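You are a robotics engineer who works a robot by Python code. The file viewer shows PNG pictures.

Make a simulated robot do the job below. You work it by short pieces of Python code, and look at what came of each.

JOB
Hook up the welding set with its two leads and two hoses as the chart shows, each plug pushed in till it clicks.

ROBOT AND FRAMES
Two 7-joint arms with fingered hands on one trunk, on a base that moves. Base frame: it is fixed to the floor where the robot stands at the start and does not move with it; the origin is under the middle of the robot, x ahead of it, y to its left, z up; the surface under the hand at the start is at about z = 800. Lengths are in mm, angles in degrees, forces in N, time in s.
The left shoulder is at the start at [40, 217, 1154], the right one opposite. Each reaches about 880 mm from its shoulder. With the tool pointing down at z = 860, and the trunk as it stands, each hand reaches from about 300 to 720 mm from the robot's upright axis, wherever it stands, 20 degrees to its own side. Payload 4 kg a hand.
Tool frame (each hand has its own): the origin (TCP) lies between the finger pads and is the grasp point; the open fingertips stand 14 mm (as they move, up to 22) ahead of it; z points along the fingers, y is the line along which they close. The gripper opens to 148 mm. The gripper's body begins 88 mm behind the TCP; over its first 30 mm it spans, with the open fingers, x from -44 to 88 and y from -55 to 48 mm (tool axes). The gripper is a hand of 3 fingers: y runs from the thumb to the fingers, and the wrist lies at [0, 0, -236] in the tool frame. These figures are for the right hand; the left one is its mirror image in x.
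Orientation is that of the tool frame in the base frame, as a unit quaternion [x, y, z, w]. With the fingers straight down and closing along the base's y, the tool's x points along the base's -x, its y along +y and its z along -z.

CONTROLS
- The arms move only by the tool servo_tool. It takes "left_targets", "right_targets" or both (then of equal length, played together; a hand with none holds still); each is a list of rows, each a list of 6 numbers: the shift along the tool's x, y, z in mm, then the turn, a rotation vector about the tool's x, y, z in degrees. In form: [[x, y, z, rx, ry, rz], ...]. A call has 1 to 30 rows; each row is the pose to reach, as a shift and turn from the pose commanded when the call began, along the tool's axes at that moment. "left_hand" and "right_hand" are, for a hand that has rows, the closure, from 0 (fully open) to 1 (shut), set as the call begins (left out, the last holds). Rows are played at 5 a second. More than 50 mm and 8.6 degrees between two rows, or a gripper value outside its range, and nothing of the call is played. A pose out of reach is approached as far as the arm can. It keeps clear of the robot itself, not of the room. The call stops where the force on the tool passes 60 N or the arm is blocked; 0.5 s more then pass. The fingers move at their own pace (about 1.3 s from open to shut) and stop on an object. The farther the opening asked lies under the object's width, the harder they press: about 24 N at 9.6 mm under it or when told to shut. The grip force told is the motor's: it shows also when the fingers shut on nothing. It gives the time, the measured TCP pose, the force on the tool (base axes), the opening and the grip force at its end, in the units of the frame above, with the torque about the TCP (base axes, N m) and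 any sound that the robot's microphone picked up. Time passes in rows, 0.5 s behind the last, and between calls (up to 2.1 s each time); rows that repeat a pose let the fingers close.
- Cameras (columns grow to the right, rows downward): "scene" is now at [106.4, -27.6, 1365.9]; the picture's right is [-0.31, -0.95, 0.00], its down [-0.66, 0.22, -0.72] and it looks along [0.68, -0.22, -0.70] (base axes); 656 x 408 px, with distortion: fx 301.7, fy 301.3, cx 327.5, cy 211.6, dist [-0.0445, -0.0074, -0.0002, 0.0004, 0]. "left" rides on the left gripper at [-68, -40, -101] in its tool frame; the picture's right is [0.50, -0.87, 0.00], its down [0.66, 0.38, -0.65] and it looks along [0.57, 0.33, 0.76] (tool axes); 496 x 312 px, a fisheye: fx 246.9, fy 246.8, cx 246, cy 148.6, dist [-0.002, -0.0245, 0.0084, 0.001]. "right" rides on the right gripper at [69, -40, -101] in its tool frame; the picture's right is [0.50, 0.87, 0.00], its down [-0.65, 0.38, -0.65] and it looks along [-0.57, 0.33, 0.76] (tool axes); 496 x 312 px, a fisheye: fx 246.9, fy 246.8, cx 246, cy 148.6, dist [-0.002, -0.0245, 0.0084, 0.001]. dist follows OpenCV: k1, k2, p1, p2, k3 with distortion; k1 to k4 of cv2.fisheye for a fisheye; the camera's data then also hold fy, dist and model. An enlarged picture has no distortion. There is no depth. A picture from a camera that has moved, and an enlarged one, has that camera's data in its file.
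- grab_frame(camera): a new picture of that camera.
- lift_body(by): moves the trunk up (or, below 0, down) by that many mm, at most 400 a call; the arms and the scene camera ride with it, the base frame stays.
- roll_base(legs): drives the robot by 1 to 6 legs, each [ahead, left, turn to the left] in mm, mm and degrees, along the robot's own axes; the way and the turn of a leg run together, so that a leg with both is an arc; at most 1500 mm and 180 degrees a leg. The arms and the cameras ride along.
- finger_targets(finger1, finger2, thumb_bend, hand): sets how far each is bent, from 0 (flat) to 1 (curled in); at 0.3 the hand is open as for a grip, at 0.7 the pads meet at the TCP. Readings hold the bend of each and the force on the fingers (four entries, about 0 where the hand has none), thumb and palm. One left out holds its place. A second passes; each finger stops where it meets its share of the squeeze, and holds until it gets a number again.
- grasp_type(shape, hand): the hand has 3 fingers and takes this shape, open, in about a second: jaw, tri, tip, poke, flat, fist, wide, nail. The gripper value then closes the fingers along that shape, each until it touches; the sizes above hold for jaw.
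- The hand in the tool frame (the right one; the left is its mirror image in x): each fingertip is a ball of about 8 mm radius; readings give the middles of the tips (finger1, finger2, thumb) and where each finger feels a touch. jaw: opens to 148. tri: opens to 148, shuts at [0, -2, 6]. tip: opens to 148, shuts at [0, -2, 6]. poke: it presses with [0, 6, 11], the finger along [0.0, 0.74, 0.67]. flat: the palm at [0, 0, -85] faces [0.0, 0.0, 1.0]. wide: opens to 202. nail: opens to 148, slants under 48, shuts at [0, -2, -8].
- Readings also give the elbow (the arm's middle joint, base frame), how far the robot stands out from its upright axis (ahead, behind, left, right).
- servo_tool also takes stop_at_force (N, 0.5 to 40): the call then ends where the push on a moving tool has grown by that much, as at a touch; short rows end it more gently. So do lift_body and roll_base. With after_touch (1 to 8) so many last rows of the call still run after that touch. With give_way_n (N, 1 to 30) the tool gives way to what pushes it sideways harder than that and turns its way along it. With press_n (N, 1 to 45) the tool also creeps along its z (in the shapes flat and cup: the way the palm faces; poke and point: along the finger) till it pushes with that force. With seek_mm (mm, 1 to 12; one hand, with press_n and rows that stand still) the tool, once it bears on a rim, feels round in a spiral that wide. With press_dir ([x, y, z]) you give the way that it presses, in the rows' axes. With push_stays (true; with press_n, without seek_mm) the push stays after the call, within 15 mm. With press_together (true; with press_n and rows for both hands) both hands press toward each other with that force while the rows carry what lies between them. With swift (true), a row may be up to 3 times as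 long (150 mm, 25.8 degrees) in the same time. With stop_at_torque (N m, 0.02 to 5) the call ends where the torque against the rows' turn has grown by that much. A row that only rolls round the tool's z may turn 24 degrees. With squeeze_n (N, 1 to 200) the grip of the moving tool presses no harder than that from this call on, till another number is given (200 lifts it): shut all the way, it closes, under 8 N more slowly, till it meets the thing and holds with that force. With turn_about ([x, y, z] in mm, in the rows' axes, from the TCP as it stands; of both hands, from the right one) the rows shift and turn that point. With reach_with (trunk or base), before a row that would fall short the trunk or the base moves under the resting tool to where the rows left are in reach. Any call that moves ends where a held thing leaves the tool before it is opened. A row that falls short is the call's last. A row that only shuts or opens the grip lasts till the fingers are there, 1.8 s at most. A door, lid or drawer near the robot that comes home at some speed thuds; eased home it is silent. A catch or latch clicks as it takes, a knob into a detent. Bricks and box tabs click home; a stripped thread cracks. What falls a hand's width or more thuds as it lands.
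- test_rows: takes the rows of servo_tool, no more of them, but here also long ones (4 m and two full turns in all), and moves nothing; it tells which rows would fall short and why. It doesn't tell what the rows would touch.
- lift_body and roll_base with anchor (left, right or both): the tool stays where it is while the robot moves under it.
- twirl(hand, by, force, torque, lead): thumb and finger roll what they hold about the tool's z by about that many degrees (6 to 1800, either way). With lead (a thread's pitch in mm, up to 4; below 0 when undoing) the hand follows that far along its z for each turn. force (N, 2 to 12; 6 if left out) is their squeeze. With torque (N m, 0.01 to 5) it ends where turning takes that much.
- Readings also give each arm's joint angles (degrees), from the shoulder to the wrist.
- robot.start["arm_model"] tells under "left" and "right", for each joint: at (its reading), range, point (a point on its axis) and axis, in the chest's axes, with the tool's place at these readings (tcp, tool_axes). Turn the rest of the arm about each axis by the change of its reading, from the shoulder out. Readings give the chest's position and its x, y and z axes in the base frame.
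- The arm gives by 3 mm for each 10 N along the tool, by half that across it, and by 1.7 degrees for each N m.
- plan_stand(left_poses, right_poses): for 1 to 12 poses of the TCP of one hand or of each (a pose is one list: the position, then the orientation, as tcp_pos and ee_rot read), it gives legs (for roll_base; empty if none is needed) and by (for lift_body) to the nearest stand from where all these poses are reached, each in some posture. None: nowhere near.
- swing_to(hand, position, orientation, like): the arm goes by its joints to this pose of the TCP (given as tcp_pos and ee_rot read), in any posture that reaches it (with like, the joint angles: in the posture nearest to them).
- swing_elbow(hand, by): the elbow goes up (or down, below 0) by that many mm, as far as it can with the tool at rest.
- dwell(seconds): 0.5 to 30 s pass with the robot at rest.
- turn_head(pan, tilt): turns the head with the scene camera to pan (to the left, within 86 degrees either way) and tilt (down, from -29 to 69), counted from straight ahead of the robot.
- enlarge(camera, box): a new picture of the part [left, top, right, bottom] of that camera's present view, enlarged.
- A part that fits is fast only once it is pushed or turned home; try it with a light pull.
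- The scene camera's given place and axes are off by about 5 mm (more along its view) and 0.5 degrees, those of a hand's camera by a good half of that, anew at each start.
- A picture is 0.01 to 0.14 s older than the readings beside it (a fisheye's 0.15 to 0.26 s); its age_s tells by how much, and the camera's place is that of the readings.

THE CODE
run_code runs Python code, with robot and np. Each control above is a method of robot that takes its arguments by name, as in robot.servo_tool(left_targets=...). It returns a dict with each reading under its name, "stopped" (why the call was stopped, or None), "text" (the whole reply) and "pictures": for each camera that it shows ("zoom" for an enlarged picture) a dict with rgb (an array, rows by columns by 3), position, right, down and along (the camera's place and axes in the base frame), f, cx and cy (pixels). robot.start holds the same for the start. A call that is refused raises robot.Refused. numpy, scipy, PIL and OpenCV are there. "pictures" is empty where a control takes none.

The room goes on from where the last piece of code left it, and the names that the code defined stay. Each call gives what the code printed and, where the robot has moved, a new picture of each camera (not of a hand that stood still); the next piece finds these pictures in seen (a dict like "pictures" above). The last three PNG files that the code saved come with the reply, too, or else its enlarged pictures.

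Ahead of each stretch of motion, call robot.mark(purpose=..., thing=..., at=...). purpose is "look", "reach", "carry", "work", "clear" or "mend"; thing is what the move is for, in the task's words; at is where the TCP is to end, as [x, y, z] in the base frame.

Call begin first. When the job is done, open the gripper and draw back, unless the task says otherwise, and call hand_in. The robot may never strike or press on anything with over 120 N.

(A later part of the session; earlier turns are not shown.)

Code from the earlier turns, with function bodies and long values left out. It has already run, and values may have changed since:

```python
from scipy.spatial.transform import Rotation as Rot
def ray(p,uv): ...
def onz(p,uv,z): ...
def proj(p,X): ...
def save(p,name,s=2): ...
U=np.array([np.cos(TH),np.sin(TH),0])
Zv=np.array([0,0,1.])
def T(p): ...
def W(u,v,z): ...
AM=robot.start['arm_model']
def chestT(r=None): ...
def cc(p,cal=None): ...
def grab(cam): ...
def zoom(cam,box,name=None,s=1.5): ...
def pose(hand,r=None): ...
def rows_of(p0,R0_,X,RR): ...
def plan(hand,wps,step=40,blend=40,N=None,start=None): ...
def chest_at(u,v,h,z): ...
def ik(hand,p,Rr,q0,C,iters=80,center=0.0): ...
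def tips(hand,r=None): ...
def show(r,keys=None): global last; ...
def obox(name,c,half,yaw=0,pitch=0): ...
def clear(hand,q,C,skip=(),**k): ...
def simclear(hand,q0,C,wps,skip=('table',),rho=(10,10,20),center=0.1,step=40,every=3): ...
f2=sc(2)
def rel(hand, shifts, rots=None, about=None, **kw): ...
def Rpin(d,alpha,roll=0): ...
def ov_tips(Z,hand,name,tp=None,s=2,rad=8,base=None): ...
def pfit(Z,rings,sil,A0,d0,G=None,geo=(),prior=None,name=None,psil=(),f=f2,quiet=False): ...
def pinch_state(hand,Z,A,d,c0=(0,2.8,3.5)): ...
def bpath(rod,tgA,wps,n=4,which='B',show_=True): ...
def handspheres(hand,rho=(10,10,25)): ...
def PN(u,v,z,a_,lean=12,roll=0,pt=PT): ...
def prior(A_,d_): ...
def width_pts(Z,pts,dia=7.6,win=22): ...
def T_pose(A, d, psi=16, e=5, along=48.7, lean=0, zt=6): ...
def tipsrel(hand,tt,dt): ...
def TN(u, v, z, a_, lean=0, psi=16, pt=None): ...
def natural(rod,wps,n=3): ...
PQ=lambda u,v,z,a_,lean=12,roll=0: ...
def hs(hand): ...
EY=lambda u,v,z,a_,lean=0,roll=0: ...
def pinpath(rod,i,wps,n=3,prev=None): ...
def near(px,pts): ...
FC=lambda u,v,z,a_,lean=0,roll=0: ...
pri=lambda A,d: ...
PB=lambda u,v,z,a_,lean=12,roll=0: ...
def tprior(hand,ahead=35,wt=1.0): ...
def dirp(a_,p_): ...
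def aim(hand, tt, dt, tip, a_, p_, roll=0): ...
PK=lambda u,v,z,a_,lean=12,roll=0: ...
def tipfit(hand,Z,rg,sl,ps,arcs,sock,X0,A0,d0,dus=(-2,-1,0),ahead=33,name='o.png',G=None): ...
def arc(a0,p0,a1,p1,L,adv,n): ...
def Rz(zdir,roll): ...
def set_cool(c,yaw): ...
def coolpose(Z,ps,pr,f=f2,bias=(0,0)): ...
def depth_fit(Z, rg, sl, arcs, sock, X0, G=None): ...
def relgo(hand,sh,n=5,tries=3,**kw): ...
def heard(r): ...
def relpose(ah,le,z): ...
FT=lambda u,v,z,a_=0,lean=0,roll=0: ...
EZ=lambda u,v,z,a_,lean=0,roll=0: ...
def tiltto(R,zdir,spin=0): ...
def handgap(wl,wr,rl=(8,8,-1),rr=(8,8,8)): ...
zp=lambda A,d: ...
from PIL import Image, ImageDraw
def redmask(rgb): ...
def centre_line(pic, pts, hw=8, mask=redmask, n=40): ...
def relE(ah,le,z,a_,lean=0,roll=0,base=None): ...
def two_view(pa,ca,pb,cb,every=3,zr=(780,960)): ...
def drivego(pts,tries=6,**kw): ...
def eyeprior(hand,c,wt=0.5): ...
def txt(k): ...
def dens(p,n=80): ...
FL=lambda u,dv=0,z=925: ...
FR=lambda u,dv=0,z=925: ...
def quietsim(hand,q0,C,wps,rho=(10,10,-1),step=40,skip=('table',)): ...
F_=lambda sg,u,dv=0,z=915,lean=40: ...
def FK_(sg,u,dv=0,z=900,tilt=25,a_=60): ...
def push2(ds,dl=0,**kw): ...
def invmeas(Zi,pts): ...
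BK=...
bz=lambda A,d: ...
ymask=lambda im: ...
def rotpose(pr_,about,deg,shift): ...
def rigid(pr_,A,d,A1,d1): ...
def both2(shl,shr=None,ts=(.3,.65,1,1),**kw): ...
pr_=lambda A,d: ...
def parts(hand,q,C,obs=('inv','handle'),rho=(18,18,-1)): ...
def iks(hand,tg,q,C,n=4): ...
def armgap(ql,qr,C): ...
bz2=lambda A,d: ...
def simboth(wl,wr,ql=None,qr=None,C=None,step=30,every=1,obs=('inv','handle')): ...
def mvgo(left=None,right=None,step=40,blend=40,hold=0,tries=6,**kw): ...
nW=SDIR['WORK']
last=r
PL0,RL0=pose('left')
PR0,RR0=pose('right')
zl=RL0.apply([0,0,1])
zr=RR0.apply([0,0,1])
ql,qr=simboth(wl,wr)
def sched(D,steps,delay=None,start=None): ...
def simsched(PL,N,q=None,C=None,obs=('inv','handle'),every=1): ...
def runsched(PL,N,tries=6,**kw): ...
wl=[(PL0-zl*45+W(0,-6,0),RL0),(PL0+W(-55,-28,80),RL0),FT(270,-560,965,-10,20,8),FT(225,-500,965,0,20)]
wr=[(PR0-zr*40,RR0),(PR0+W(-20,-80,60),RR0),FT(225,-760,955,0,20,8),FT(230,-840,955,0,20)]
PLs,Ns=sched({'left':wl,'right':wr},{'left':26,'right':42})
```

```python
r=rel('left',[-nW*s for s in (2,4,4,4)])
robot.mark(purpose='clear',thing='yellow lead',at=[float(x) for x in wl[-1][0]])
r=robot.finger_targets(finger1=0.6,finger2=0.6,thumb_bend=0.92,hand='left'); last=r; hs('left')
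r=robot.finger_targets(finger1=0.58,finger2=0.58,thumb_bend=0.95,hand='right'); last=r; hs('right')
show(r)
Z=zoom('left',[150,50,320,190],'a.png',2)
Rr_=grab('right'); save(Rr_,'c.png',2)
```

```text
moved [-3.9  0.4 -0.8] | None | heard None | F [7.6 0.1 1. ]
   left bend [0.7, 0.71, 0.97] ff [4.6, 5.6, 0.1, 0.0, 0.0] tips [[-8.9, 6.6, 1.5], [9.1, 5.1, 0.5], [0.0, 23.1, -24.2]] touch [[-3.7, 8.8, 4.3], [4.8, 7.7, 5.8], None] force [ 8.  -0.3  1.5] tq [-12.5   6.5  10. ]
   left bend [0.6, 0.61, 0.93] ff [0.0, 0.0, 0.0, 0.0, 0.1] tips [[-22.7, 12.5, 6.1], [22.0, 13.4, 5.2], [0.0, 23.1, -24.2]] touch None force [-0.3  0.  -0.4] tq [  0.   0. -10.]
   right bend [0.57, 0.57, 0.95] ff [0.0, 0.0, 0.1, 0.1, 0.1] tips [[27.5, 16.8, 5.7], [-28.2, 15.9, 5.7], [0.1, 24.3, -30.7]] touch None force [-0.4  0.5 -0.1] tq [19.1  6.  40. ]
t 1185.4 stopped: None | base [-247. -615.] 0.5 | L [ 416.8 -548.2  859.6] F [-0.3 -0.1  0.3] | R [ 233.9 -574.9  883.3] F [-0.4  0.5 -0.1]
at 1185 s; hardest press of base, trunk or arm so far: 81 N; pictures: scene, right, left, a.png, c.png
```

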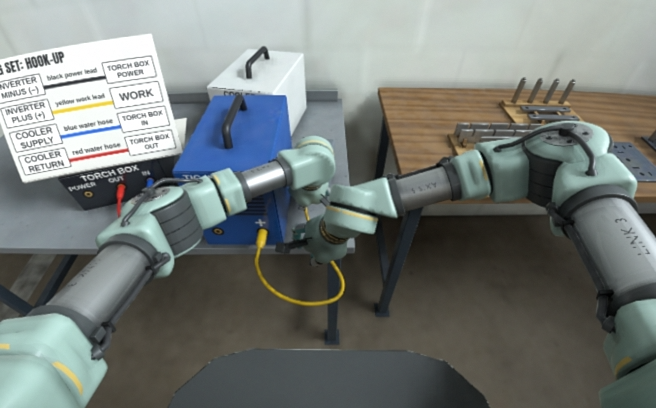

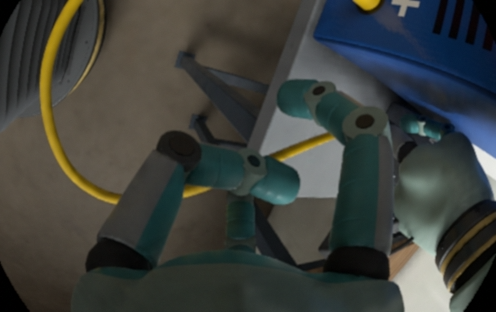

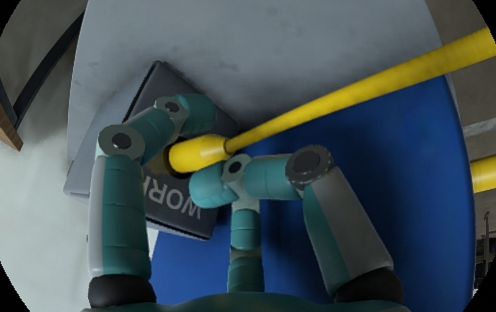

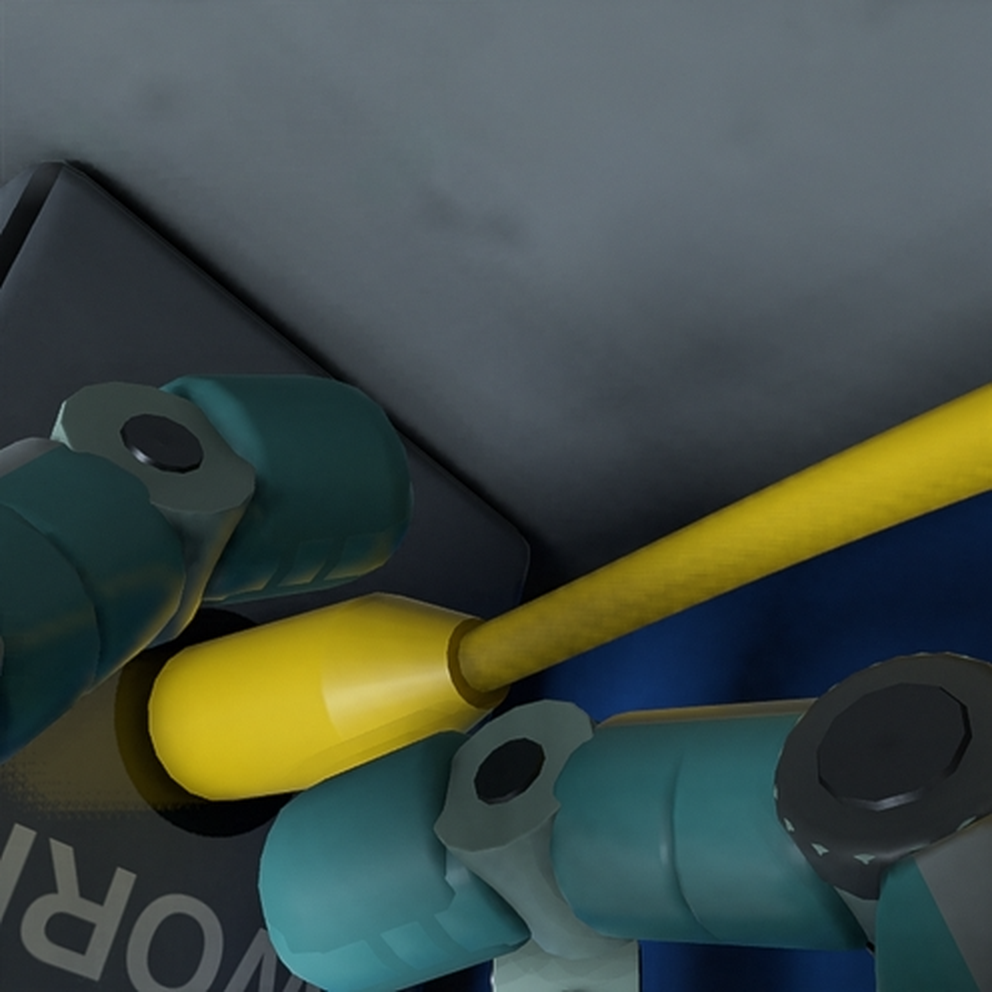

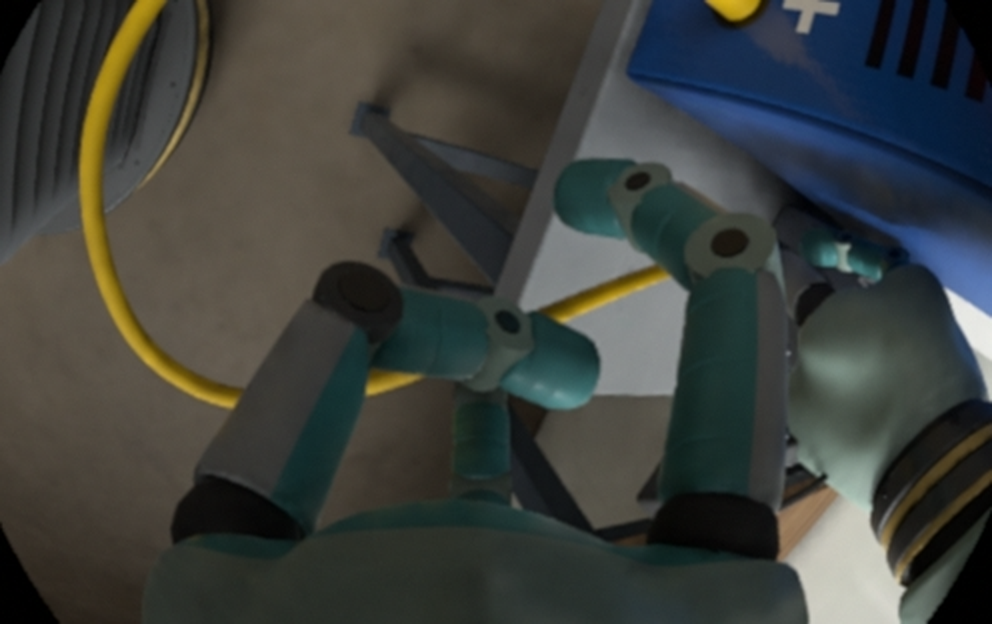

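```python
PL0,RL0=pose('left'); PR0,RR0=pose('right'); zl=RL0.apply([0,0,1]); zr=RR0.apply([0,0,1])
wl=[(PL0-zl*45+W(0,-3,0),RL0),(W(370,-573,942),RL0),FT(270,-560,965,-10,20,8),FT(225,-500,965,0,20)]
wr=[(PR0-zr*40,RR0),(PR0+W(-20,-80,60),RR0),FT(225,-760,955,0,20,8),FT(230,-840,955,0,20)]
PLs,Ns=sched({'left':wl,'right':wr},{'left':26,'right':42}); q_=simsched(PLs,Ns,every=2)
robot.mark(purpose='clear',thing='yellow lead',at=[float(x) for x in wl[-1][0]])
r=runsched(PLs,Ns)
```

```text
0 [array([ 412., -551.,  870.]), array([ 229., -581.,  901.])] err [0, 0] mg [32, 27] gap (51, 'cam', 'finger') L {'finger': 16, 'thumb': 41, 'body': 31, 'wrist': 48, 'fore': 25} R {}
2 [array([ 390., -562.,  911.]), array([ 216., -644.,  938.])] err [0, 0] mg [33, 24] gap (41, 'cam', 'finger') L {'finger': 28, 'thumb': 52, 'body': 42, 'wrist': 69, 'fore': 60} R {}
4 [array([ 356., -569.,  942.]), array([ 213., -718.,  951.])] err [0, 0] mg [35, 17] gap (35, 'cam', 'finger') L {'finger': 34, 'thumb': 59, 'body': 48} R {}
6 [array([ 310., -565.,  955.]), array([ 215., -794.,  957.])] err [0, 0] mg [39, 15] gap (92, 'cam', 'cam') L {'finger': 27, 'thumb': 61, 'body': 54} R {}
8 [array([ 265., -554.,  964.]), array([ 218., -840.,  957.])] err [0, 0] mg [33, 15] gap (116, 'cam', 'cam') L {'finger': 30, 'thumb': 64} R {}
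10 [array([ 230., -523.,  967.]), array([ 218., -840.,  957.])] err [0, 0] mg [23, 15] gap (142, 'cam', 'cam') L {'finger': 61} R {}
12 [array([ 213., -500.,  967.]), array([ 218., -840.,  957.])] err [0, 0] mg [17, 15] gap (164, 'cam', 'cam') L {} R {}
t 1188.5 stopped: None | base [-247. -615.] 0.5 | L [ 213.4 -500.3  966.9] F [ 0.5 -0.8  0. ] | R [ 218.7 -841.3  956.5] F [ 0.1 -0.3 -0.7]
left at [ 213.4 -500.3  966.9] err [ 0.8 -0.3  0. ] deg 0.3 q [78.2, 33.8, -83.8, 126.9, 101.3, -117.6, 129.3]
right at [ 218.7 -841.3  956.5] err [ 1.1 -1.3 -0.4] deg 0.1 q [109.6, 46.2, -127.2, 129.0, -136.7, 73.1, -110.3]
at 1188 s; hardest press of base, trunk or arm so far: 81 N; pictures: scene, right, left
```

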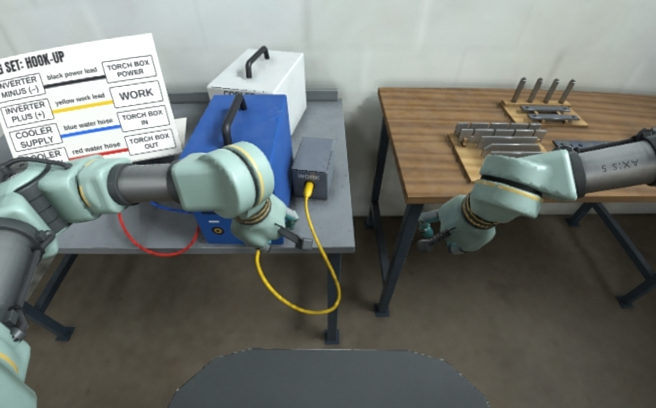

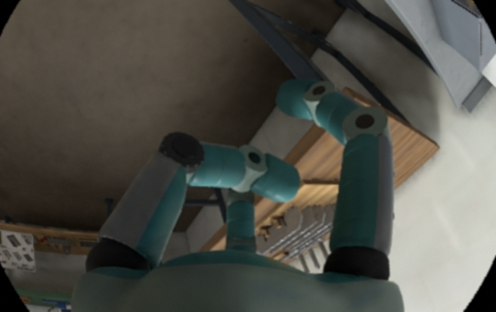

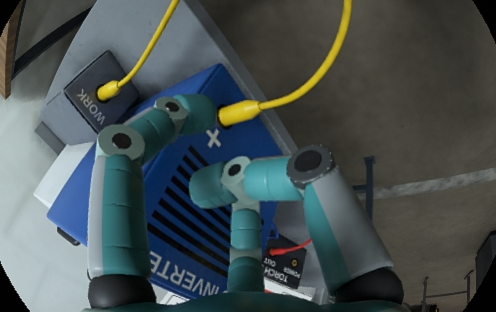

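```python
print(last['stands out'],T(last['left_elbow']),T(last['right_elbow']))
robot.mark(purpose='look',thing='way to the black lead',at=[float(x) for x in pose('left')[0]])
r=robot.turn_head(pan=70,tilt=30); show(r)
S=grab('scene'); save(S,'b.png',2)
```

```text
[495.0, 276.0, 459.0, 541.0] [ 106.  -221.1 1166.4] [   60.7 -1079.1  1304.1]
t 1190.3 stopped: None | base [-247. -615.] 0.5 | L [ 213.5 -500.3  966.9] F [ 0.1 -0.6  0. ] | R [ 218.7 -841.3  956.5] F [ 0.3 -0.1  0.3]
at 1190 s; hardest press of base, trunk or arm so far: 81 N; pictures: scene, b.png
```

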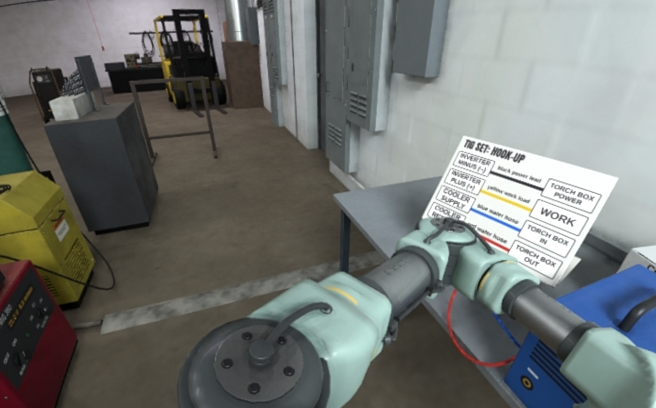

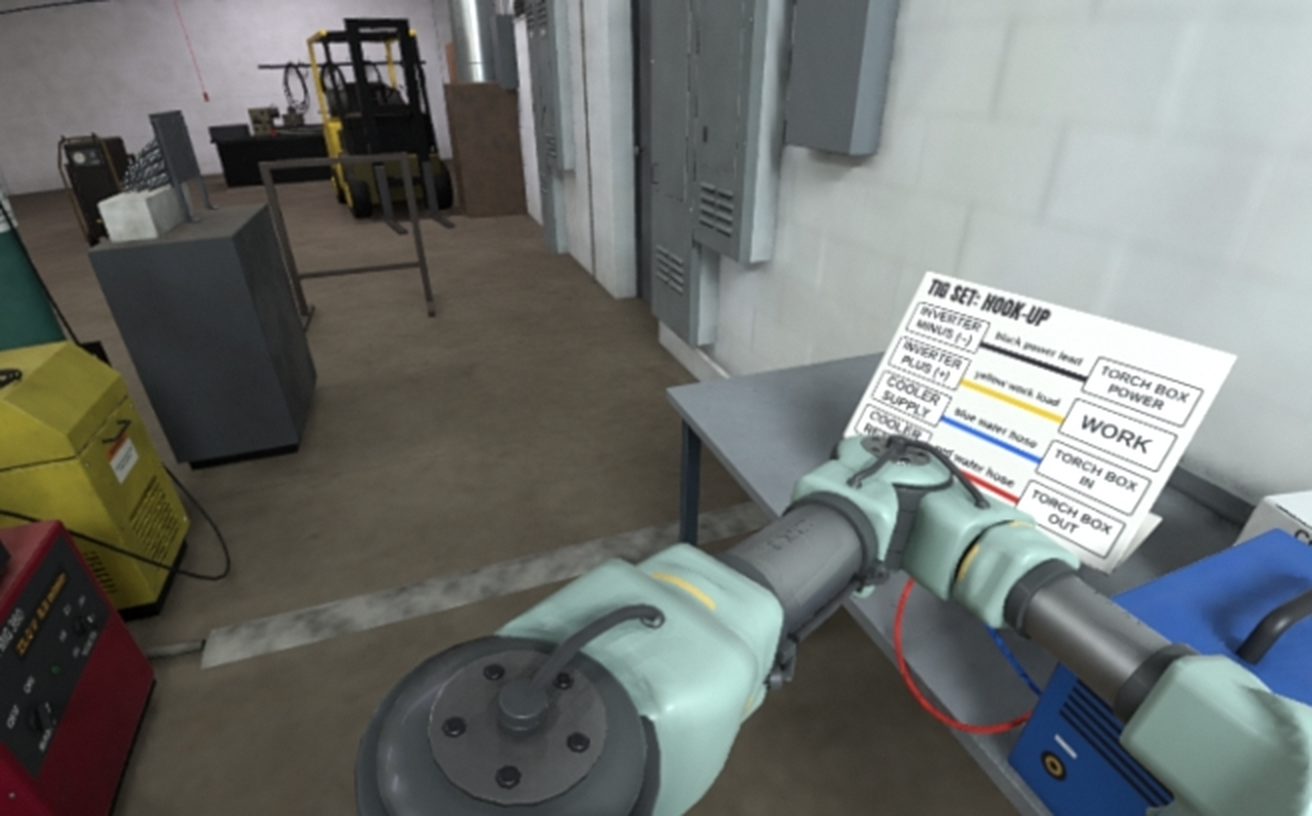

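```python
q=cc(S)
for nm,p in dict(red1=(155,680),red2=(112,810),yel1=(158,612),yel2=(188,545),cord=(228,575),cord2=(203,648),cab1=(298,452),cab2=(315,385),wall1=(665,352),wall2=(712,383),wall3=(620,297),frame=(432,316)).items():
    print(nm,T(onz(q,f2(*p),0)).round())
# wall cabinets: intersect with wall plane guesses
for uu in (1150,1250,1300):
    for nm,p in dict(box=(870,153),box2=(790,145),cab=(750,262),cab2=(700,345)).items():
        o,v=ray(q,f2(*p)); o=T(o) if False else o; t=(uu-o@U)/(v@U); print(uu,nm,T(o+v*t).round(),end=' | ')
    print()
```

```text
red1 [-1212.   954.     0.]
red2 [-1198.   552.     0.]
yel1 [-1293.  1254.     0.]
yel2 [-1298.  1604.     0.]
cord [-1107.  1378.     0.]
cord2 [-1103.  1044.     0.]
cab1 [-999. 2187.    0.]
cab2 [-1026.  2942.     0.]
wall1 [ 989. 2725.    0.]
wall2 [1087. 2225.    0.]
wall3 [1028. 3870.    0.]
frame [-373. 3914.    0.]
1150 box [1150. 1231. 1271.] | 1150 box2 [1150. 1737. 1254.] | 1150 cab [1150. 2001.  724.] | 1150 cab2 [1150. 2557.   90.] | 
1250 box [1250. 1363. 1257.] | 1250 box2 [1250. 1907. 1238.] | 1250 cab [1250. 2191.  669.] | 1250 cab2 [1250. 2788.  -13.] | 
1300 box [1300. 1429. 1250.] | 1300 box2 [1300. 1992. 1230.] | 1300 cab [1300. 2286.  641.] | 1300 cab2 [1300. 2903.  -64.] |
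at 1190 s; hardest press of base, trunk or arm so far: 81 N; pictures: none, as the robot has not moved
```

```python
def obox2(n,c,h,yaw=0): obox(n,c,h,yaw)
obox('wall',(1190,1000,1200),(100,2500,1200),0); obox('wallbox',(1090,1450,1600),(70,300,340),0); obox('rail',(1072,25,820),(14,705,25),0)
ql=np.array(last['left_joint angles']); qr=np.array(last['right_joint angles']); cz=last['chest position'][2]
path=[(-247,-615,0.5),(-295,-450,0),(-295,600,0),(-170,930,-20),(120,1085,-45),(410,1035,-55)]
for a,b in zip(path[:-1],path[1:]):
    for t in (0.25,.5,.75,1):
        p=np.array(a)*(1-t)+np.array(b)*t; C=chest_at(*p,cz)
        print(p.round(),'L',clear('left',ql,C,rho=(18,18,-1))[0],'R',clear('right',qr,C,rho=(18,18,-1))[0],'corner',round(np.hypot(min(0,p[0]-274),max(0,p[1]-722))))
print(BK)
```

```text
[-259. -574.    0.] L (96, 'inv', 'finger') R (194, 'table', 'finger') corner 533
[-271. -532.    0.] L (107, 'inv', 'finger') R (185, 'table', 'finger') corner 545
[-283. -491.    0.] L (119, 'inv', 'finger') R (185, 'table', 'finger') corner 557
[-295. -450.    0.] L (130, 'inv', 'finger') R (184, 'inv', 'finger') corner 569
[-295. -188.    0.] L (195, 'table', 'finger') R (127, 'inv', 'finger') corner 569
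[-295.   75.    0.] L (192, 'table', 'finger') R (164, 'inv', 'finger') corner 569
[-295.  338.    0.] L (190, 'table', 'finger') R (183, 'table', 'finger') corner 569
[-295  600    0] L (187, 'table', 'finger') R (181, 'table', 'finger') corner 569
[-264.  682.   -5.] L (172, 'table', 'finger') R (174, 'table', 'finger') corner 538
[-232.  765.  -10.] L (172, 'table', 'finger') R (170, 'table', 'finger') corner 508
[-201.  848.  -15.] L (187, 'table', 'finger') R (168, 'table', 'finger') corner 492
[-170  930  -20] L (211, 'table', 'finger') R (167, 'table', 'finger') corner 490
[-98. 969. -26.] L (202, 'table', 'finger') R (156, 'table', 'finger') corner 446
[ -25. 1008.  -32.] L (195, 'table', 'finger') R (151, 'table', 'finger') corner 413
[  48. 1046.  -39.] L (190, 'table', 'finger') R (150, 'table', 'finger') corner 396
[ 120 1085  -45] L (186, 'table', 'finger') R (150, 'table', 'finger') corner 394
[ 192. 1072.  -48.] L (173, 'table', 'finger') R (150, 'table', 'finger') corner 360
[ 265. 1060.  -50.] L (164, 'table', 'finger') R (150, 'table', 'finger') corner 338
[ 338. 1048.  -52.] L (153, 'wall', 'elbow') R (150, 'table', 'finger') corner 326
[ 410 1035  -55] L (83, 'wall', 'elbow') R (150, 'table', 'finger') corner 313
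[[792.  222.7 805.5]
 [803.  258.9 805.5]
 [814.7 292.5 805.5]
 [826.  326.8 805.5]
 [838.7 361.5 805.5]
 [853.2 396.4 805.5]
 [868.6 432.  805.5]
 [883.7 468.3 805.5]
 [900.2 497.6 805.5]
 [921.2 523.3 805.5]
 [945.1 537.1 805.5]
 [966.8 536.1 805.5]
 [981.8 520.  805.5]
 [985.3 495.3 805.5]
 [973.5 459.8 805.5]
 [950.  422.1 805.5]
 [920.3 386.6 805.5]
 [889.8 352.6 805.5]
 [862.8 319.5 805.5]
 [840.2 286.8 805.5]
 [822.  254.2 805.5]
 [811.1 212.7 805.5]]
at 1190 s; hardest press of base, trunk or arm so far: 81 N; pictures: none, as the robot has not moved
```

```python
robot.mark(purpose='reach',thing='black lead',at=[float(x) for x in W(760,730,965)])
r=drivego([(-295,-450,0),(-295,600,0),(-170,930,-20),(120,1080,-43),(385,1030,-52)])
r=robot.turn_head(pan=5,tilt=45); show(r)
S=grab('scene'); save(S,'b.png',2)
```

```text
t 1203.3 stopped: None | base [ 367. 1046.] -51.6 | L [742.7 757.7 969.3] F [-0.1 -0.4 -0.2] | R [477.  542.1 959.2] F [-0.4 -0.5 -0.6]
t 1205.0 stopped: None | base [ 367. 1045.] -52.0 | L [739.7 754.6 969.9] F [-0.1 -0.6 -0.1] | R [472.7 539.9 960.3] F [ 0.3 -1.   0.2]
at 1205 s; hardest press of base, trunk or arm so far: 81 N; pictures: scene, right, left, b.png
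```

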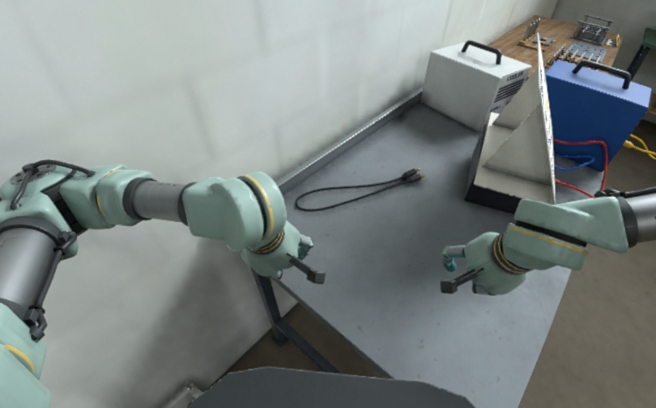

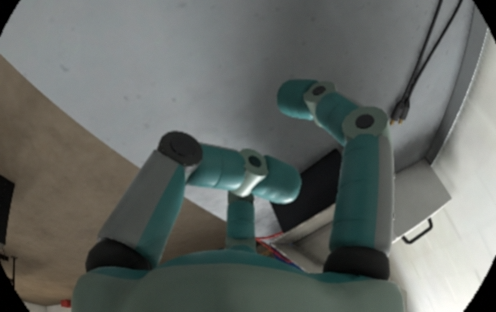

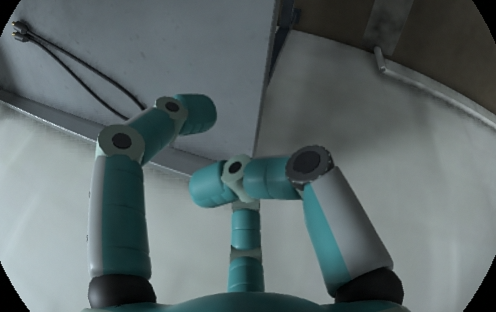

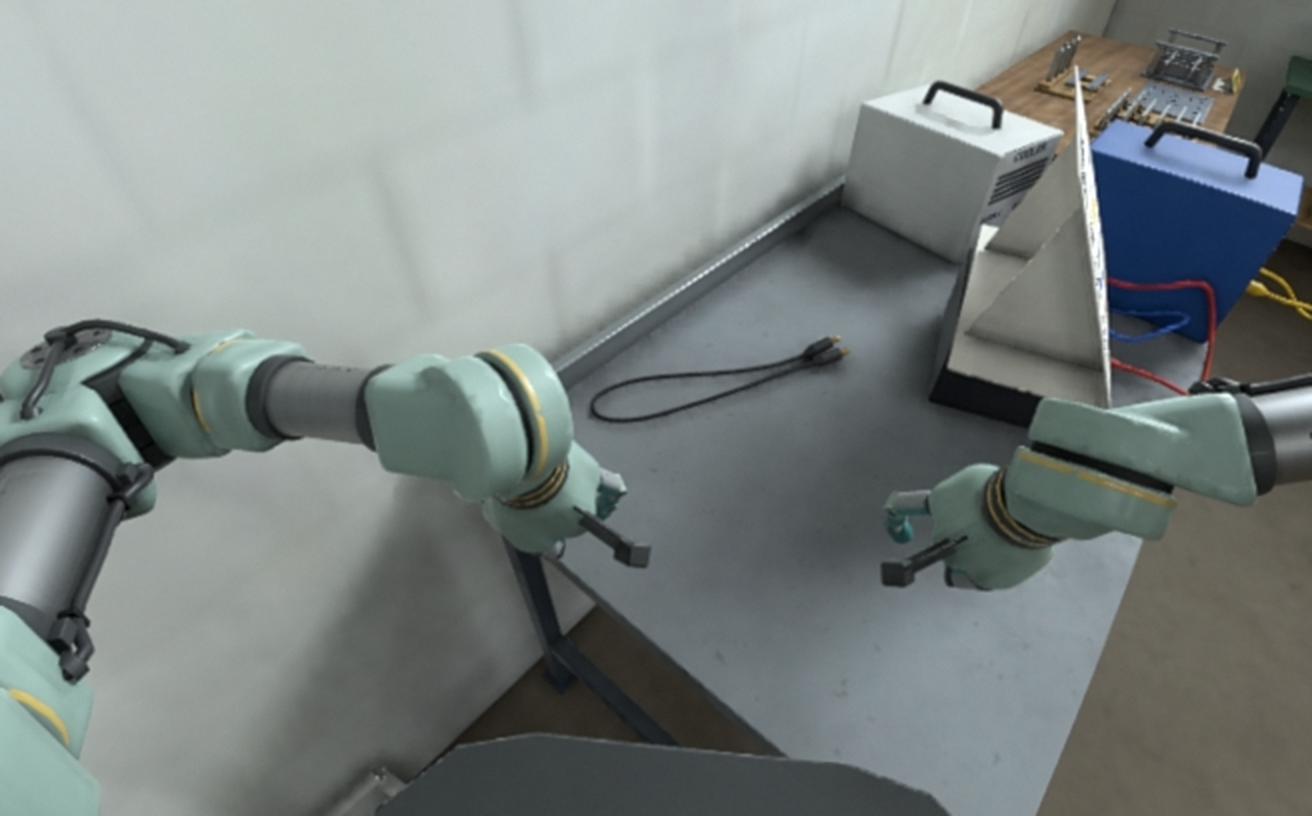

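```python
kmask=lambda im:(im.astype(int).sum(-1)<200)
Zs=zoom('scene',[285,120,435,270],'a.png',2)
q=cc(S)
for p in [(552,560),(650,645),(780,752),(1037,812),(1140,545),(575,383),(835,200)]: print(p,T(onz(q,f2(*p),801.5)).round())
print(Zs['rgb'].shape)
im=Image.open('a.png').convert('RGB'); from PIL import ImageDraw; dr=ImageDraw.Draw(im)
for x in proj(cc(Zs),np.array([W(*b) for b in BK]))*2+0.5: dr.ellipse([x[0]-2,x[1]-2,x[0]+2,x[1]+2],fill='red')
im.save('a.png')
```

```text
(552, 560) [816. 739. 802.]
(650, 645) [655. 734. 802.]
(780, 752) [487. 726. 802.]
(1037, 812) [277. 608. 802.]
(1140, 545) [290. 225. 802.]
(575, 383) [1036.  510.  802.]
(835, 200) [1071. -309.  802.]
(412, 656, 3)
at 1205 s; hardest press of base, trunk or arm so far: 81 N; pictures: a.png
```

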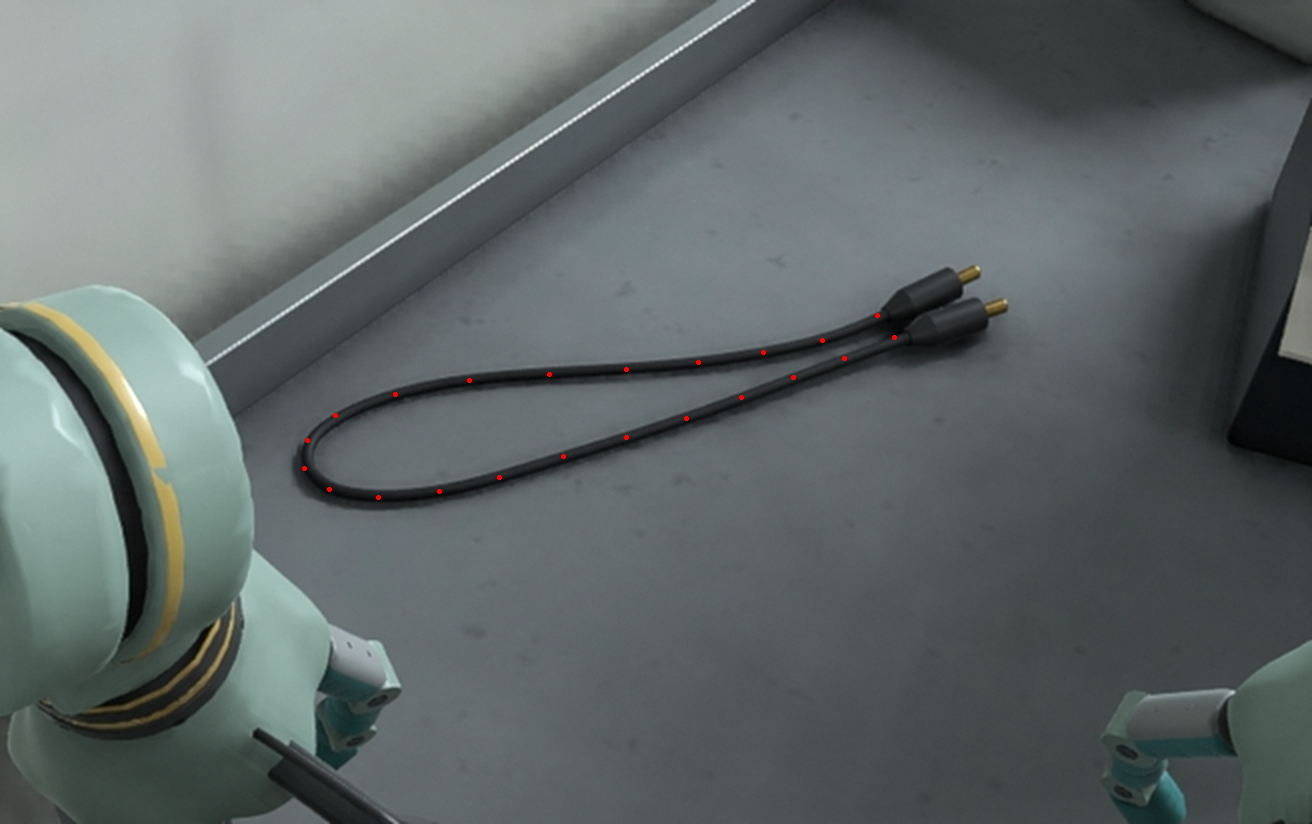

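```python
obox('wall',(1150,1000,1200),(100,2500,1200),0); obox('rail',(1062,100,820),(12,650,25),2.4)
obox('table',(665,30,779),(378,705,22),2)
ql=np.array(last['left_joint angles']); qr=np.array(last['right_joint angles']); cz=last['chest position'][2]; print(cz,T(last['left_elbow']))
HK=lambda u,v,z,a_,lean=20,roll=0:PN(u,v,z,a_,lean,roll,pt=(0,2,5))   # middle between the closed tips
for b in [(367,1045,-52),(367,1045,-68),(400,1030,-62),(410,1030,-70),(440,1030,-75)]:
  for dz in (0,-100):
    C=chest_at(*b,cz+dz)
    q,em,mg,w=quietsim('left',ql,C,[HK(880,560,880,-48,26),HK(925,488,840,-45,26),HK(925,488,811,-45,26)],rho=(8,8,-1))
    print(b,dz,'start',clear('left',ql,C,rho=(8,8,-1))[0],q.round(),em,mg,w)
```

```text
1237.2 [ 902.8 1018.3 1178.9]
(367, 1045, -52) 0 start (78, 'wall', 'elbow') [ 69.  -4. -80.  17.  71. -58.  52.] 33 10 (80, 'wall', 'elbow', 0)
(367, 1045, -52) -100 start (78, 'table', 'finger') [ 79.  -9. -70.   7.  73. -67.  45.] 11 5 (76, 'rail', 'finger', 10)
(367, 1045, -68) 0 start (106, 'wall', 'elbow') [ 64.  21. -71.  41.  67. -70.  67.] 0 17 (72, 'rail', 'finger', 11)
(367, 1045, -68) -100 start (70, 'table', 'finger') [ 71.  27. -69.  56.  75. -87.  77.] 0 17 (72, 'rail', 'finger', 10)
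(400, 1030, -62) 0 start (58, 'wall', 'elbow') [ 64.  14. -73.  44.  65. -73.  72.] 0 19 (56, 'wall', 'elbow', 1)
(400, 1030, -62) -100 start (58, 'wall', 'elbow') [ 71.  20. -71.  58.  74. -89.  81.] 0 20 (54, 'wall', 'elbow', 1)
(410, 1030, -70) 0 start (70, 'wall', 'elbow') [ 62.  28. -74.  60.  66. -78.  84.] 0 17 (48, 'wall', 'elbow', 3)
(410, 1030, -70) -100 start (70, 'table', 'finger') [ 69.  33. -72.  71.  77. -93.  91.] 0 17 (40, 'wall', 'elbow', 4)
(440, 1030, -75) 0 start (58, 'wall', 'elbow') [ 60.  36. -75.  71.  67. -82.  95.] 0 15 (19, 'wall', 'elbow', 5)
(440, 1030, -75) -100 start (58, 'wall', 'elbow') [ 69.  40. -74.  81.  78. -97. 101.] 0 15 (10, 'wall', 'elbow', 5)
at 1205 s; hardest press of base, trunk or arm so far: 81 N; pictures: none, as the robot has not moved
```

```python
robot.mark(purpose='reach',thing='black lead (loop)',at=[float(x) for x in W(944,511,812)])
r=drivego([(385,1035,-67)])
ql=np.array(last['left_joint angles']); C=chestT(last)
w1=[HK(850,600,900,-55,24),HK(944,511,850,-55,25),HK(944,511,825,-55,25)]
q=simclear('left',ql,C,w1,rho=(8,8,-1),every=2)
w2=[HK(944,511,811,-55,25),HK(945,565,811,-55,25),HK(870,640,811,-55,24),HK(610,655,811,-50,20)]
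q=simclear('left',q,C,w2,rho=(8,8,-1),every=2); print(armgap(q,np.array(last['right_joint angles']),C))
```

```text
t 1207.2 stopped: None | base [ 384. 1033.] -66.4 | L [677.  662.2 969.9] F [0.2 0.1 1. ] | R [364.3 521.  960.2] F [ 0.2 -0.7 -1. ]
0 tcp [692. 659. 967.] err 0 q [  80.   33.  -86.  129.  101. -119.  134.] mg 15 elb [ 914.  848. 1167.] [(67, 'wall', 'elbow'), (255, 'wallbox', 'upper')]
2 tcp [756. 636. 941.] err 0 q [  73.   39.  -81.  122.   93. -115.  122.] mg 22 elb [ 933.  886. 1138.] [(48, 'wall', 'elbow'), (232, 'wallbox', 'upper')]
4 tcp [820. 613. 915.] err 0 q [  68.   42.  -77.  112.   84. -108.  111.] mg 32 elb [ 940.  912. 1119.] [(41, 'wall', 'elbow'), (197, 'rail', 'finger')]
6 tcp [876. 576. 889.] err 0 q [ 65.  41. -74.  98.  78. -98.  96.] mg 46 elb [ 934.  911. 1105.] [(47, 'wall', 'elbow'), (137, 'rail', 'finger')]
8 tcp [925. 530. 861.] err 0 q [ 64.  36. -71.  78.  73. -87.  79.] mg 59 elb [ 915.  886. 1095.] [(66, 'wall', 'elbow'), (84, 'rail', 'finger')]
10 tcp [942. 514. 829.] err 0 q [ 63.  32. -71.  68.  70. -79.  71.] mg 55 elb [ 900.  872. 1082.] [(53, 'rail', 'finger'), (64, 'wall', 'finger')]
worst (41, 'wall', 'elbow', 4)
0 tcp [942. 525. 817.] err 0 q [ 61.  34. -71.  69.  69. -78.  72.] mg 57 elb [ 903.  882. 1076.] [(48, 'rail', 'finger'), (64, 'wall', 'finger')]
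2 tcp [915. 596. 815.] err 0 q [ 56.  44. -72.  91.  67. -84.  86.] mg 53 elb [ 934.  942. 1072.] [(47, 'wall', 'elbow'), (71, 'rail', 'finger')]
4 tcp [851. 641. 815.] err 0 q [ 53.  45. -75. 107.  67. -94. 102.] mg 37 elb [ 935.  959. 1063.] [(46, 'wall', 'elbow'), (131, 'rail', 'finger')]
6 tcp [773. 648. 815.] err 0 q [  53.   38.  -78.  113.   70. -108.  120.] mg 31 elb [ 909.  925. 1044.] [(72, 'wall', 'elbow'), (209, 'rail', 'finger')]
8 tcp [694. 653. 815.] err 0 q [  53.   29.  -82.  116.   76. -121.  137.] mg 28 elb [ 869.  882. 1026.] [(112, 'wall', 'elbow'), (204, 'rail', 'elbow')]
10 tcp [623. 657. 815.] err 0 q [  53.   19.  -85.  115.   82. -131.  152.] mg 20 elb [ 821.  844. 1014.] [(160, 'wall', 'elbow'), (211, 'rail', 'elbow')]
11 tcp [608. 658. 815.] err 0 q [  53.   17.  -86.  114.   83. -133.  155.] mg 17 elb [ 808.  836. 1012.] [(173, 'wall', 'elbow'), (216, 'rail', 'elbow')]
worst (43, 'wall', 'elbow', 3)
(126, 'fore', 'cam')
at 1207 s; hardest press of base, trunk or arm so far: 81 N; pictures: scene, right, left
```

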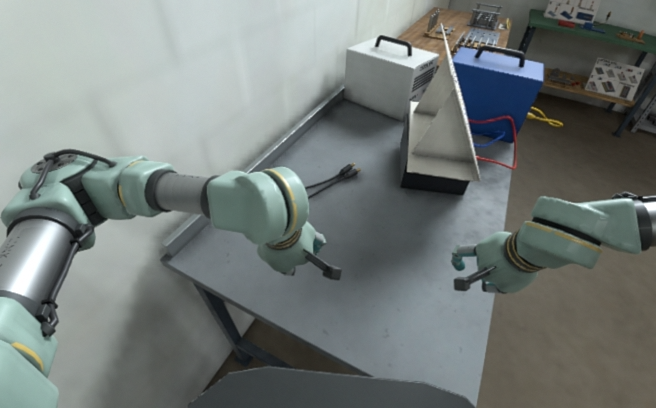

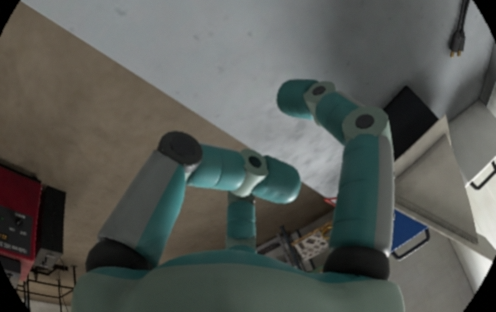

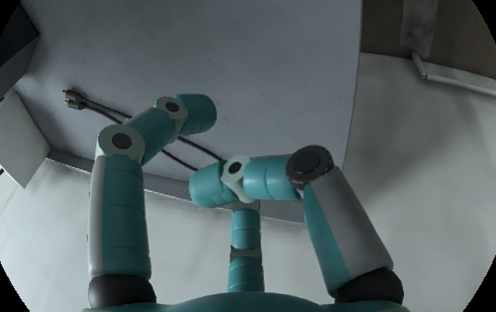

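```python
Lp=grab('left'); save(Lp,'a.png',2)
for p in [(365,51),(400,55),(440,63),(480,73)]: print(p,T(onz(cc(Lp),p,0)).round())
S=grab('scene')
for p in [(163,262),(250,172),(344,90)]: print(p,T(onz(cc(S),p,840)).round(),T(onz(cc(S),p,801)).round())
w1=[HK(760,560,920,-60,24),HK(900,500,870,-60,25),HK(944,511,835,-60,25,0)]
q=simclear('left',ql,C,w1,rho=(8,8,-1),every=2)
w2=[HK(944,511,811,-60,25),HK(943,555,811,-60,25),HK(860,605,811,-58,24),HK(610,640,811,-50,20)]
q=simclear('left',q,C,w2,rho=(8,8,-1),every=2)
```

```text
(365, 51) [1067.  844.    0.]
(400, 55) [1060. 1012.    0.]
(440, 63) [1058. 1224.    0.]
(480, 73) [1051. 1476.    0.]
(163, 262) [1002.  754.  840.] [1037.  743.  801.]
(250, 172) [1039.  381.  840.] [1076.  346.  801.]
(344, 90) [1054. -303.  840.] [1092. -382.  801.]
0 tcp [687. 651. 967.] err 0 q [  80.   32.  -86.  128.  101. -119.  134.] mg 16 elb [ 909.  842. 1166.] [(72, 'wall', 'elbow'), (262, 'wallbox', 'upper')]
2 tcp [730. 598. 941.] err 0 q [  74.   32.  -81.  115.   92. -116.  122.] mg 29 elb [ 907.  851. 1134.] [(74, 'wall', 'elbow'), (259, 'rail', 'elbow')]
4 tcp [781. 554. 916.] err 0 q [  69.   32.  -77.  102.   83. -108.  107.] mg 42 elb [ 904.  858. 1112.] [(77, 'wall', 'elbow'), (232, 'rail', 'finger')]
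6 tcp [844. 527. 893.] err 0 q [ 66.  33. -73.  90.  77. -97.  90.] mg 54 elb [ 906.  868. 1102.] [(75, 'wall', 'elbow'), (167, 'rail', 'finger')]
8 tcp [908. 509. 864.] err 0 q [ 65.  33. -70.  75.  73. -85.  73.] mg 56 elb [ 904.  870. 1094.] [(77, 'wall', 'elbow'), (99, 'rail', 'finger')]
10 tcp [942. 514. 839.] err 0 q [ 63.  34. -69.  69.  72. -79.  65.] mg 57 elb [ 906.  878. 1086.] [(56, 'rail', 'finger'), (62, 'wall', 'finger')]
worst (56, 'rail', 'finger', 10)
0 tcp [942. 518. 822.] err 0 q [ 61.  34. -70.  68.  70. -76.  64.] mg 57 elb [ 903.  881. 1078.] [(48, 'rail', 'finger'), (62, 'wall', 'finger')]
2 tcp [906. 579. 815.] err 0 q [ 56.  42. -71.  88.  68. -83.  80.] mg 56 elb [ 927.  931. 1068.] [(54, 'wall', 'elbow'), (78, 'rail', 'finger')]
4 tcp [838. 610. 815.] err 0 q [ 54.  41. -74. 102.  67. -94.  98.] mg 42 elb [ 921.  933. 1057.] [(60, 'wall', 'elbow'), (145, 'rail', 'finger')]
6 tcp [764. 621. 815.] err 0 q [  54.   35.  -77.  108.   70. -107.  115.] mg 36 elb [ 896.  906. 1041.] [(85, 'wall', 'elbow'), (212, 'rail', 'elbow')]
8 tcp [690. 631. 815.] err 0 q [  54.   26.  -80.  111.   75. -119.  133.] mg 33 elb [ 858.  871. 1025.] [(123, 'wall', 'elbow'), (204, 'rail', 'elbow')]
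10 tcp [623. 641. 815.] err 0 q [  54.   18.  -84.  111.   81. -129.  148.] mg 24 elb [ 814.  839. 1015.] [(167, 'wall', 'elbow'), (214, 'rail', 'elbow')]
11 tcp [608. 643. 815.] err 0 q [  54.   16.  -84.  111.   82. -131.  152.] mg 20 elb [ 803.  832. 1012.] [(178, 'wall', 'elbow'), (219, 'rail', 'elbow')]
worst (48, 'rail', 'finger', 0)
at 1207 s; hardest press of base, trunk or arm so far: 81 N; pictures: a.png
```

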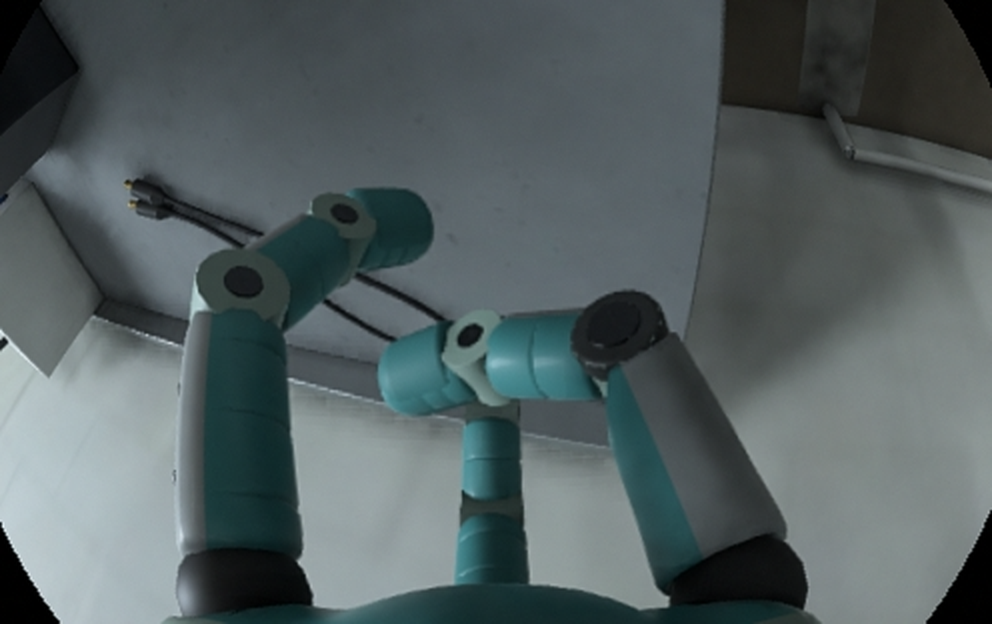

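```python
r=robot.finger_targets(finger1=0.71,finger2=0.71,hand='left'); last=r; hs('left')
r=mvgo(left=w1,step=40); print(T(last['left_elbow']))
Lp=zoom('left',[130,40,350,260],'a.png',2)
```

```text
left bend [0.7, 0.7, 0.96] ff [0.0, 0.0, 0.0, 0.0, 0.0] tips [[-6.9, 4.1, 5.8], [6.8, 2.8, 5.2], [0.3, 22.7, -26.9]] touch None force [-0.6 -0.1 -0.1] tq [ -9.5  -3.  -10. ]
t 1212.2 stopped: None | base [ 384. 1033.] -66.5 | L [942.5 515.6 840.8] F [ 0.6 -0.9 -0.6] | R [368.2 525.1 962.2] F [-0.6  0.5  0.1]
left at [942.5 515.6 840.8] err [0.4 1.2 2.1] deg 0.3 q [63.6, 34.5, -70.5, 70.3, 72.2, -79.0, 65.9]
[ 884.5  893.2 1098.2]
at 1212 s; hardest press of base, trunk or arm so far: 81 N; pictures: scene, right, left, a.png
```

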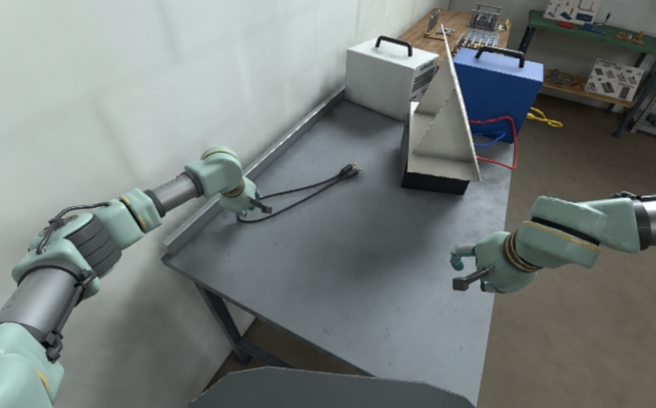

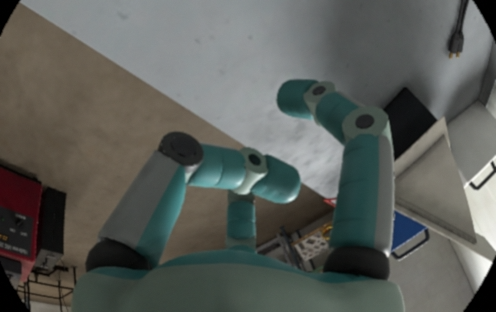

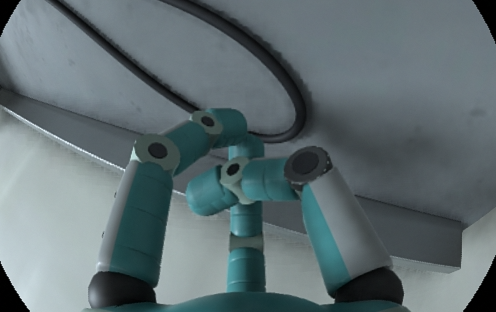

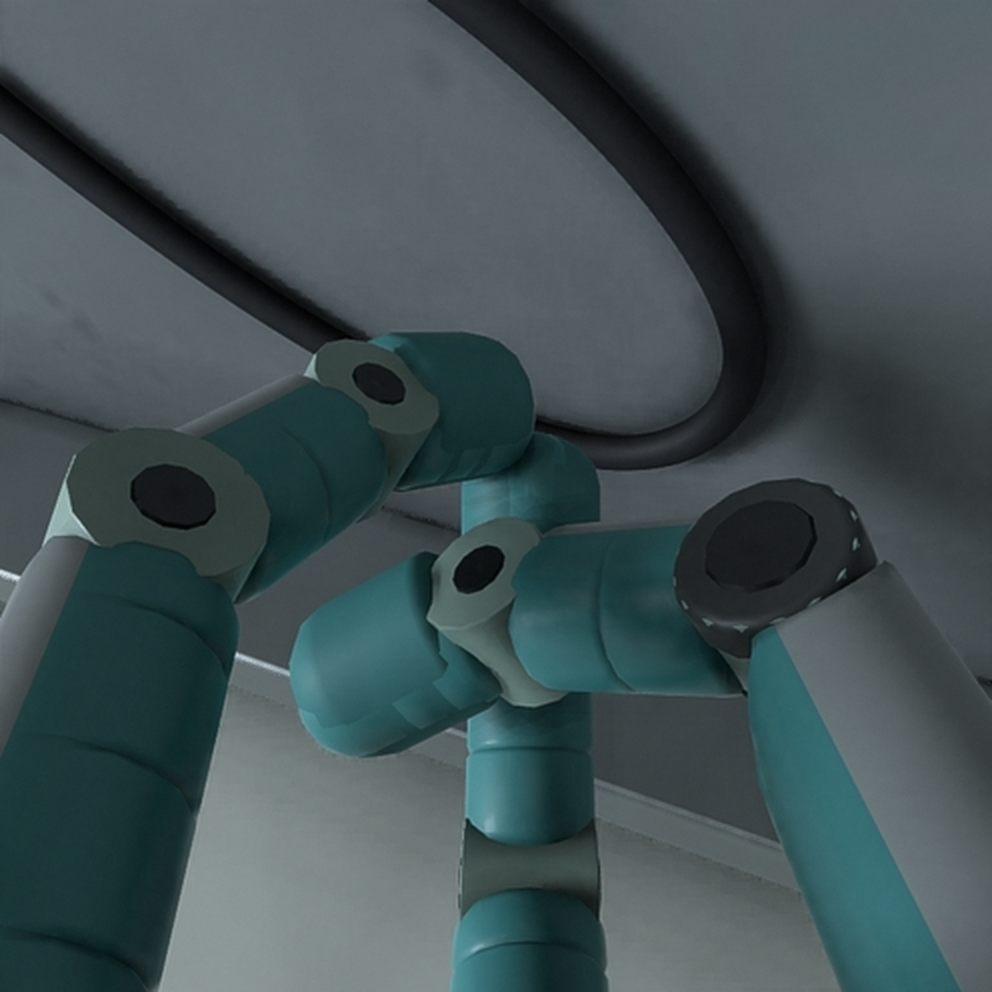

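```python
q=cc(Lp); pts=np.array([T(onz(q,f2(*p),805)) for p in [(470,0),(600,105),(700,215),(742,320),(735,400),(690,442),(620,450),(300,330),(150,215)]]); print(pts.round()); tp=np.array([T(t) for t in tips('left')[:2]]); print(tp)
dmin=min(np.linalg.norm(pts[:,:2]-t[:2],axis=1).min() for t in tp); print(dmin)
if dmin>14:
    r=rel('left',[-Zv*s for s in (8,16,21,24,26,28,30,31,32)],stop_at_force=2)
    print([T(t) for t in tips('left')])
```

```text
[[902. 494. 805.]
 [914. 511. 805.]
 [928. 526. 805.]
 [946. 534. 805.]
 [963. 535. 805.]
 [977. 529. 805.]
 [984. 516. 805.]
 [974. 447. 805.]
 [952. 420. 805.]]
[[939.2 506.9 838.6]
 [950.8 514.9 837.3]]
20.187174207051026
moved [ -2.4  -2.3 -27.7] | stopped in row 8 (left hand): the force on the tool changed by as much as was asked; the commanded pose now lies on the row's line, as far along as the tool got | heard None | F [-0.3 -0.1  0.5]
   left bend [0.71, 0.7, 0.97] ff [0.0, 0.0, 0.0, 0.0, 0.1] tips [[-5.7, 3.3, 5.1], [6.8, 2.8, 5.2], [-0.1, 23.1, -26.1]] touch None force [-0.3 -0.1  0.5] tq [ -0.5 -31.6  10. ]
[array([937.7, 505.9, 809.9]), array([948.4, 512.5, 809.6]), array([944.7, 504.6, 846.5])]
at 1214 s; hardest press of base, trunk or arm so far: 81 N; pictures: scene, right, left
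```

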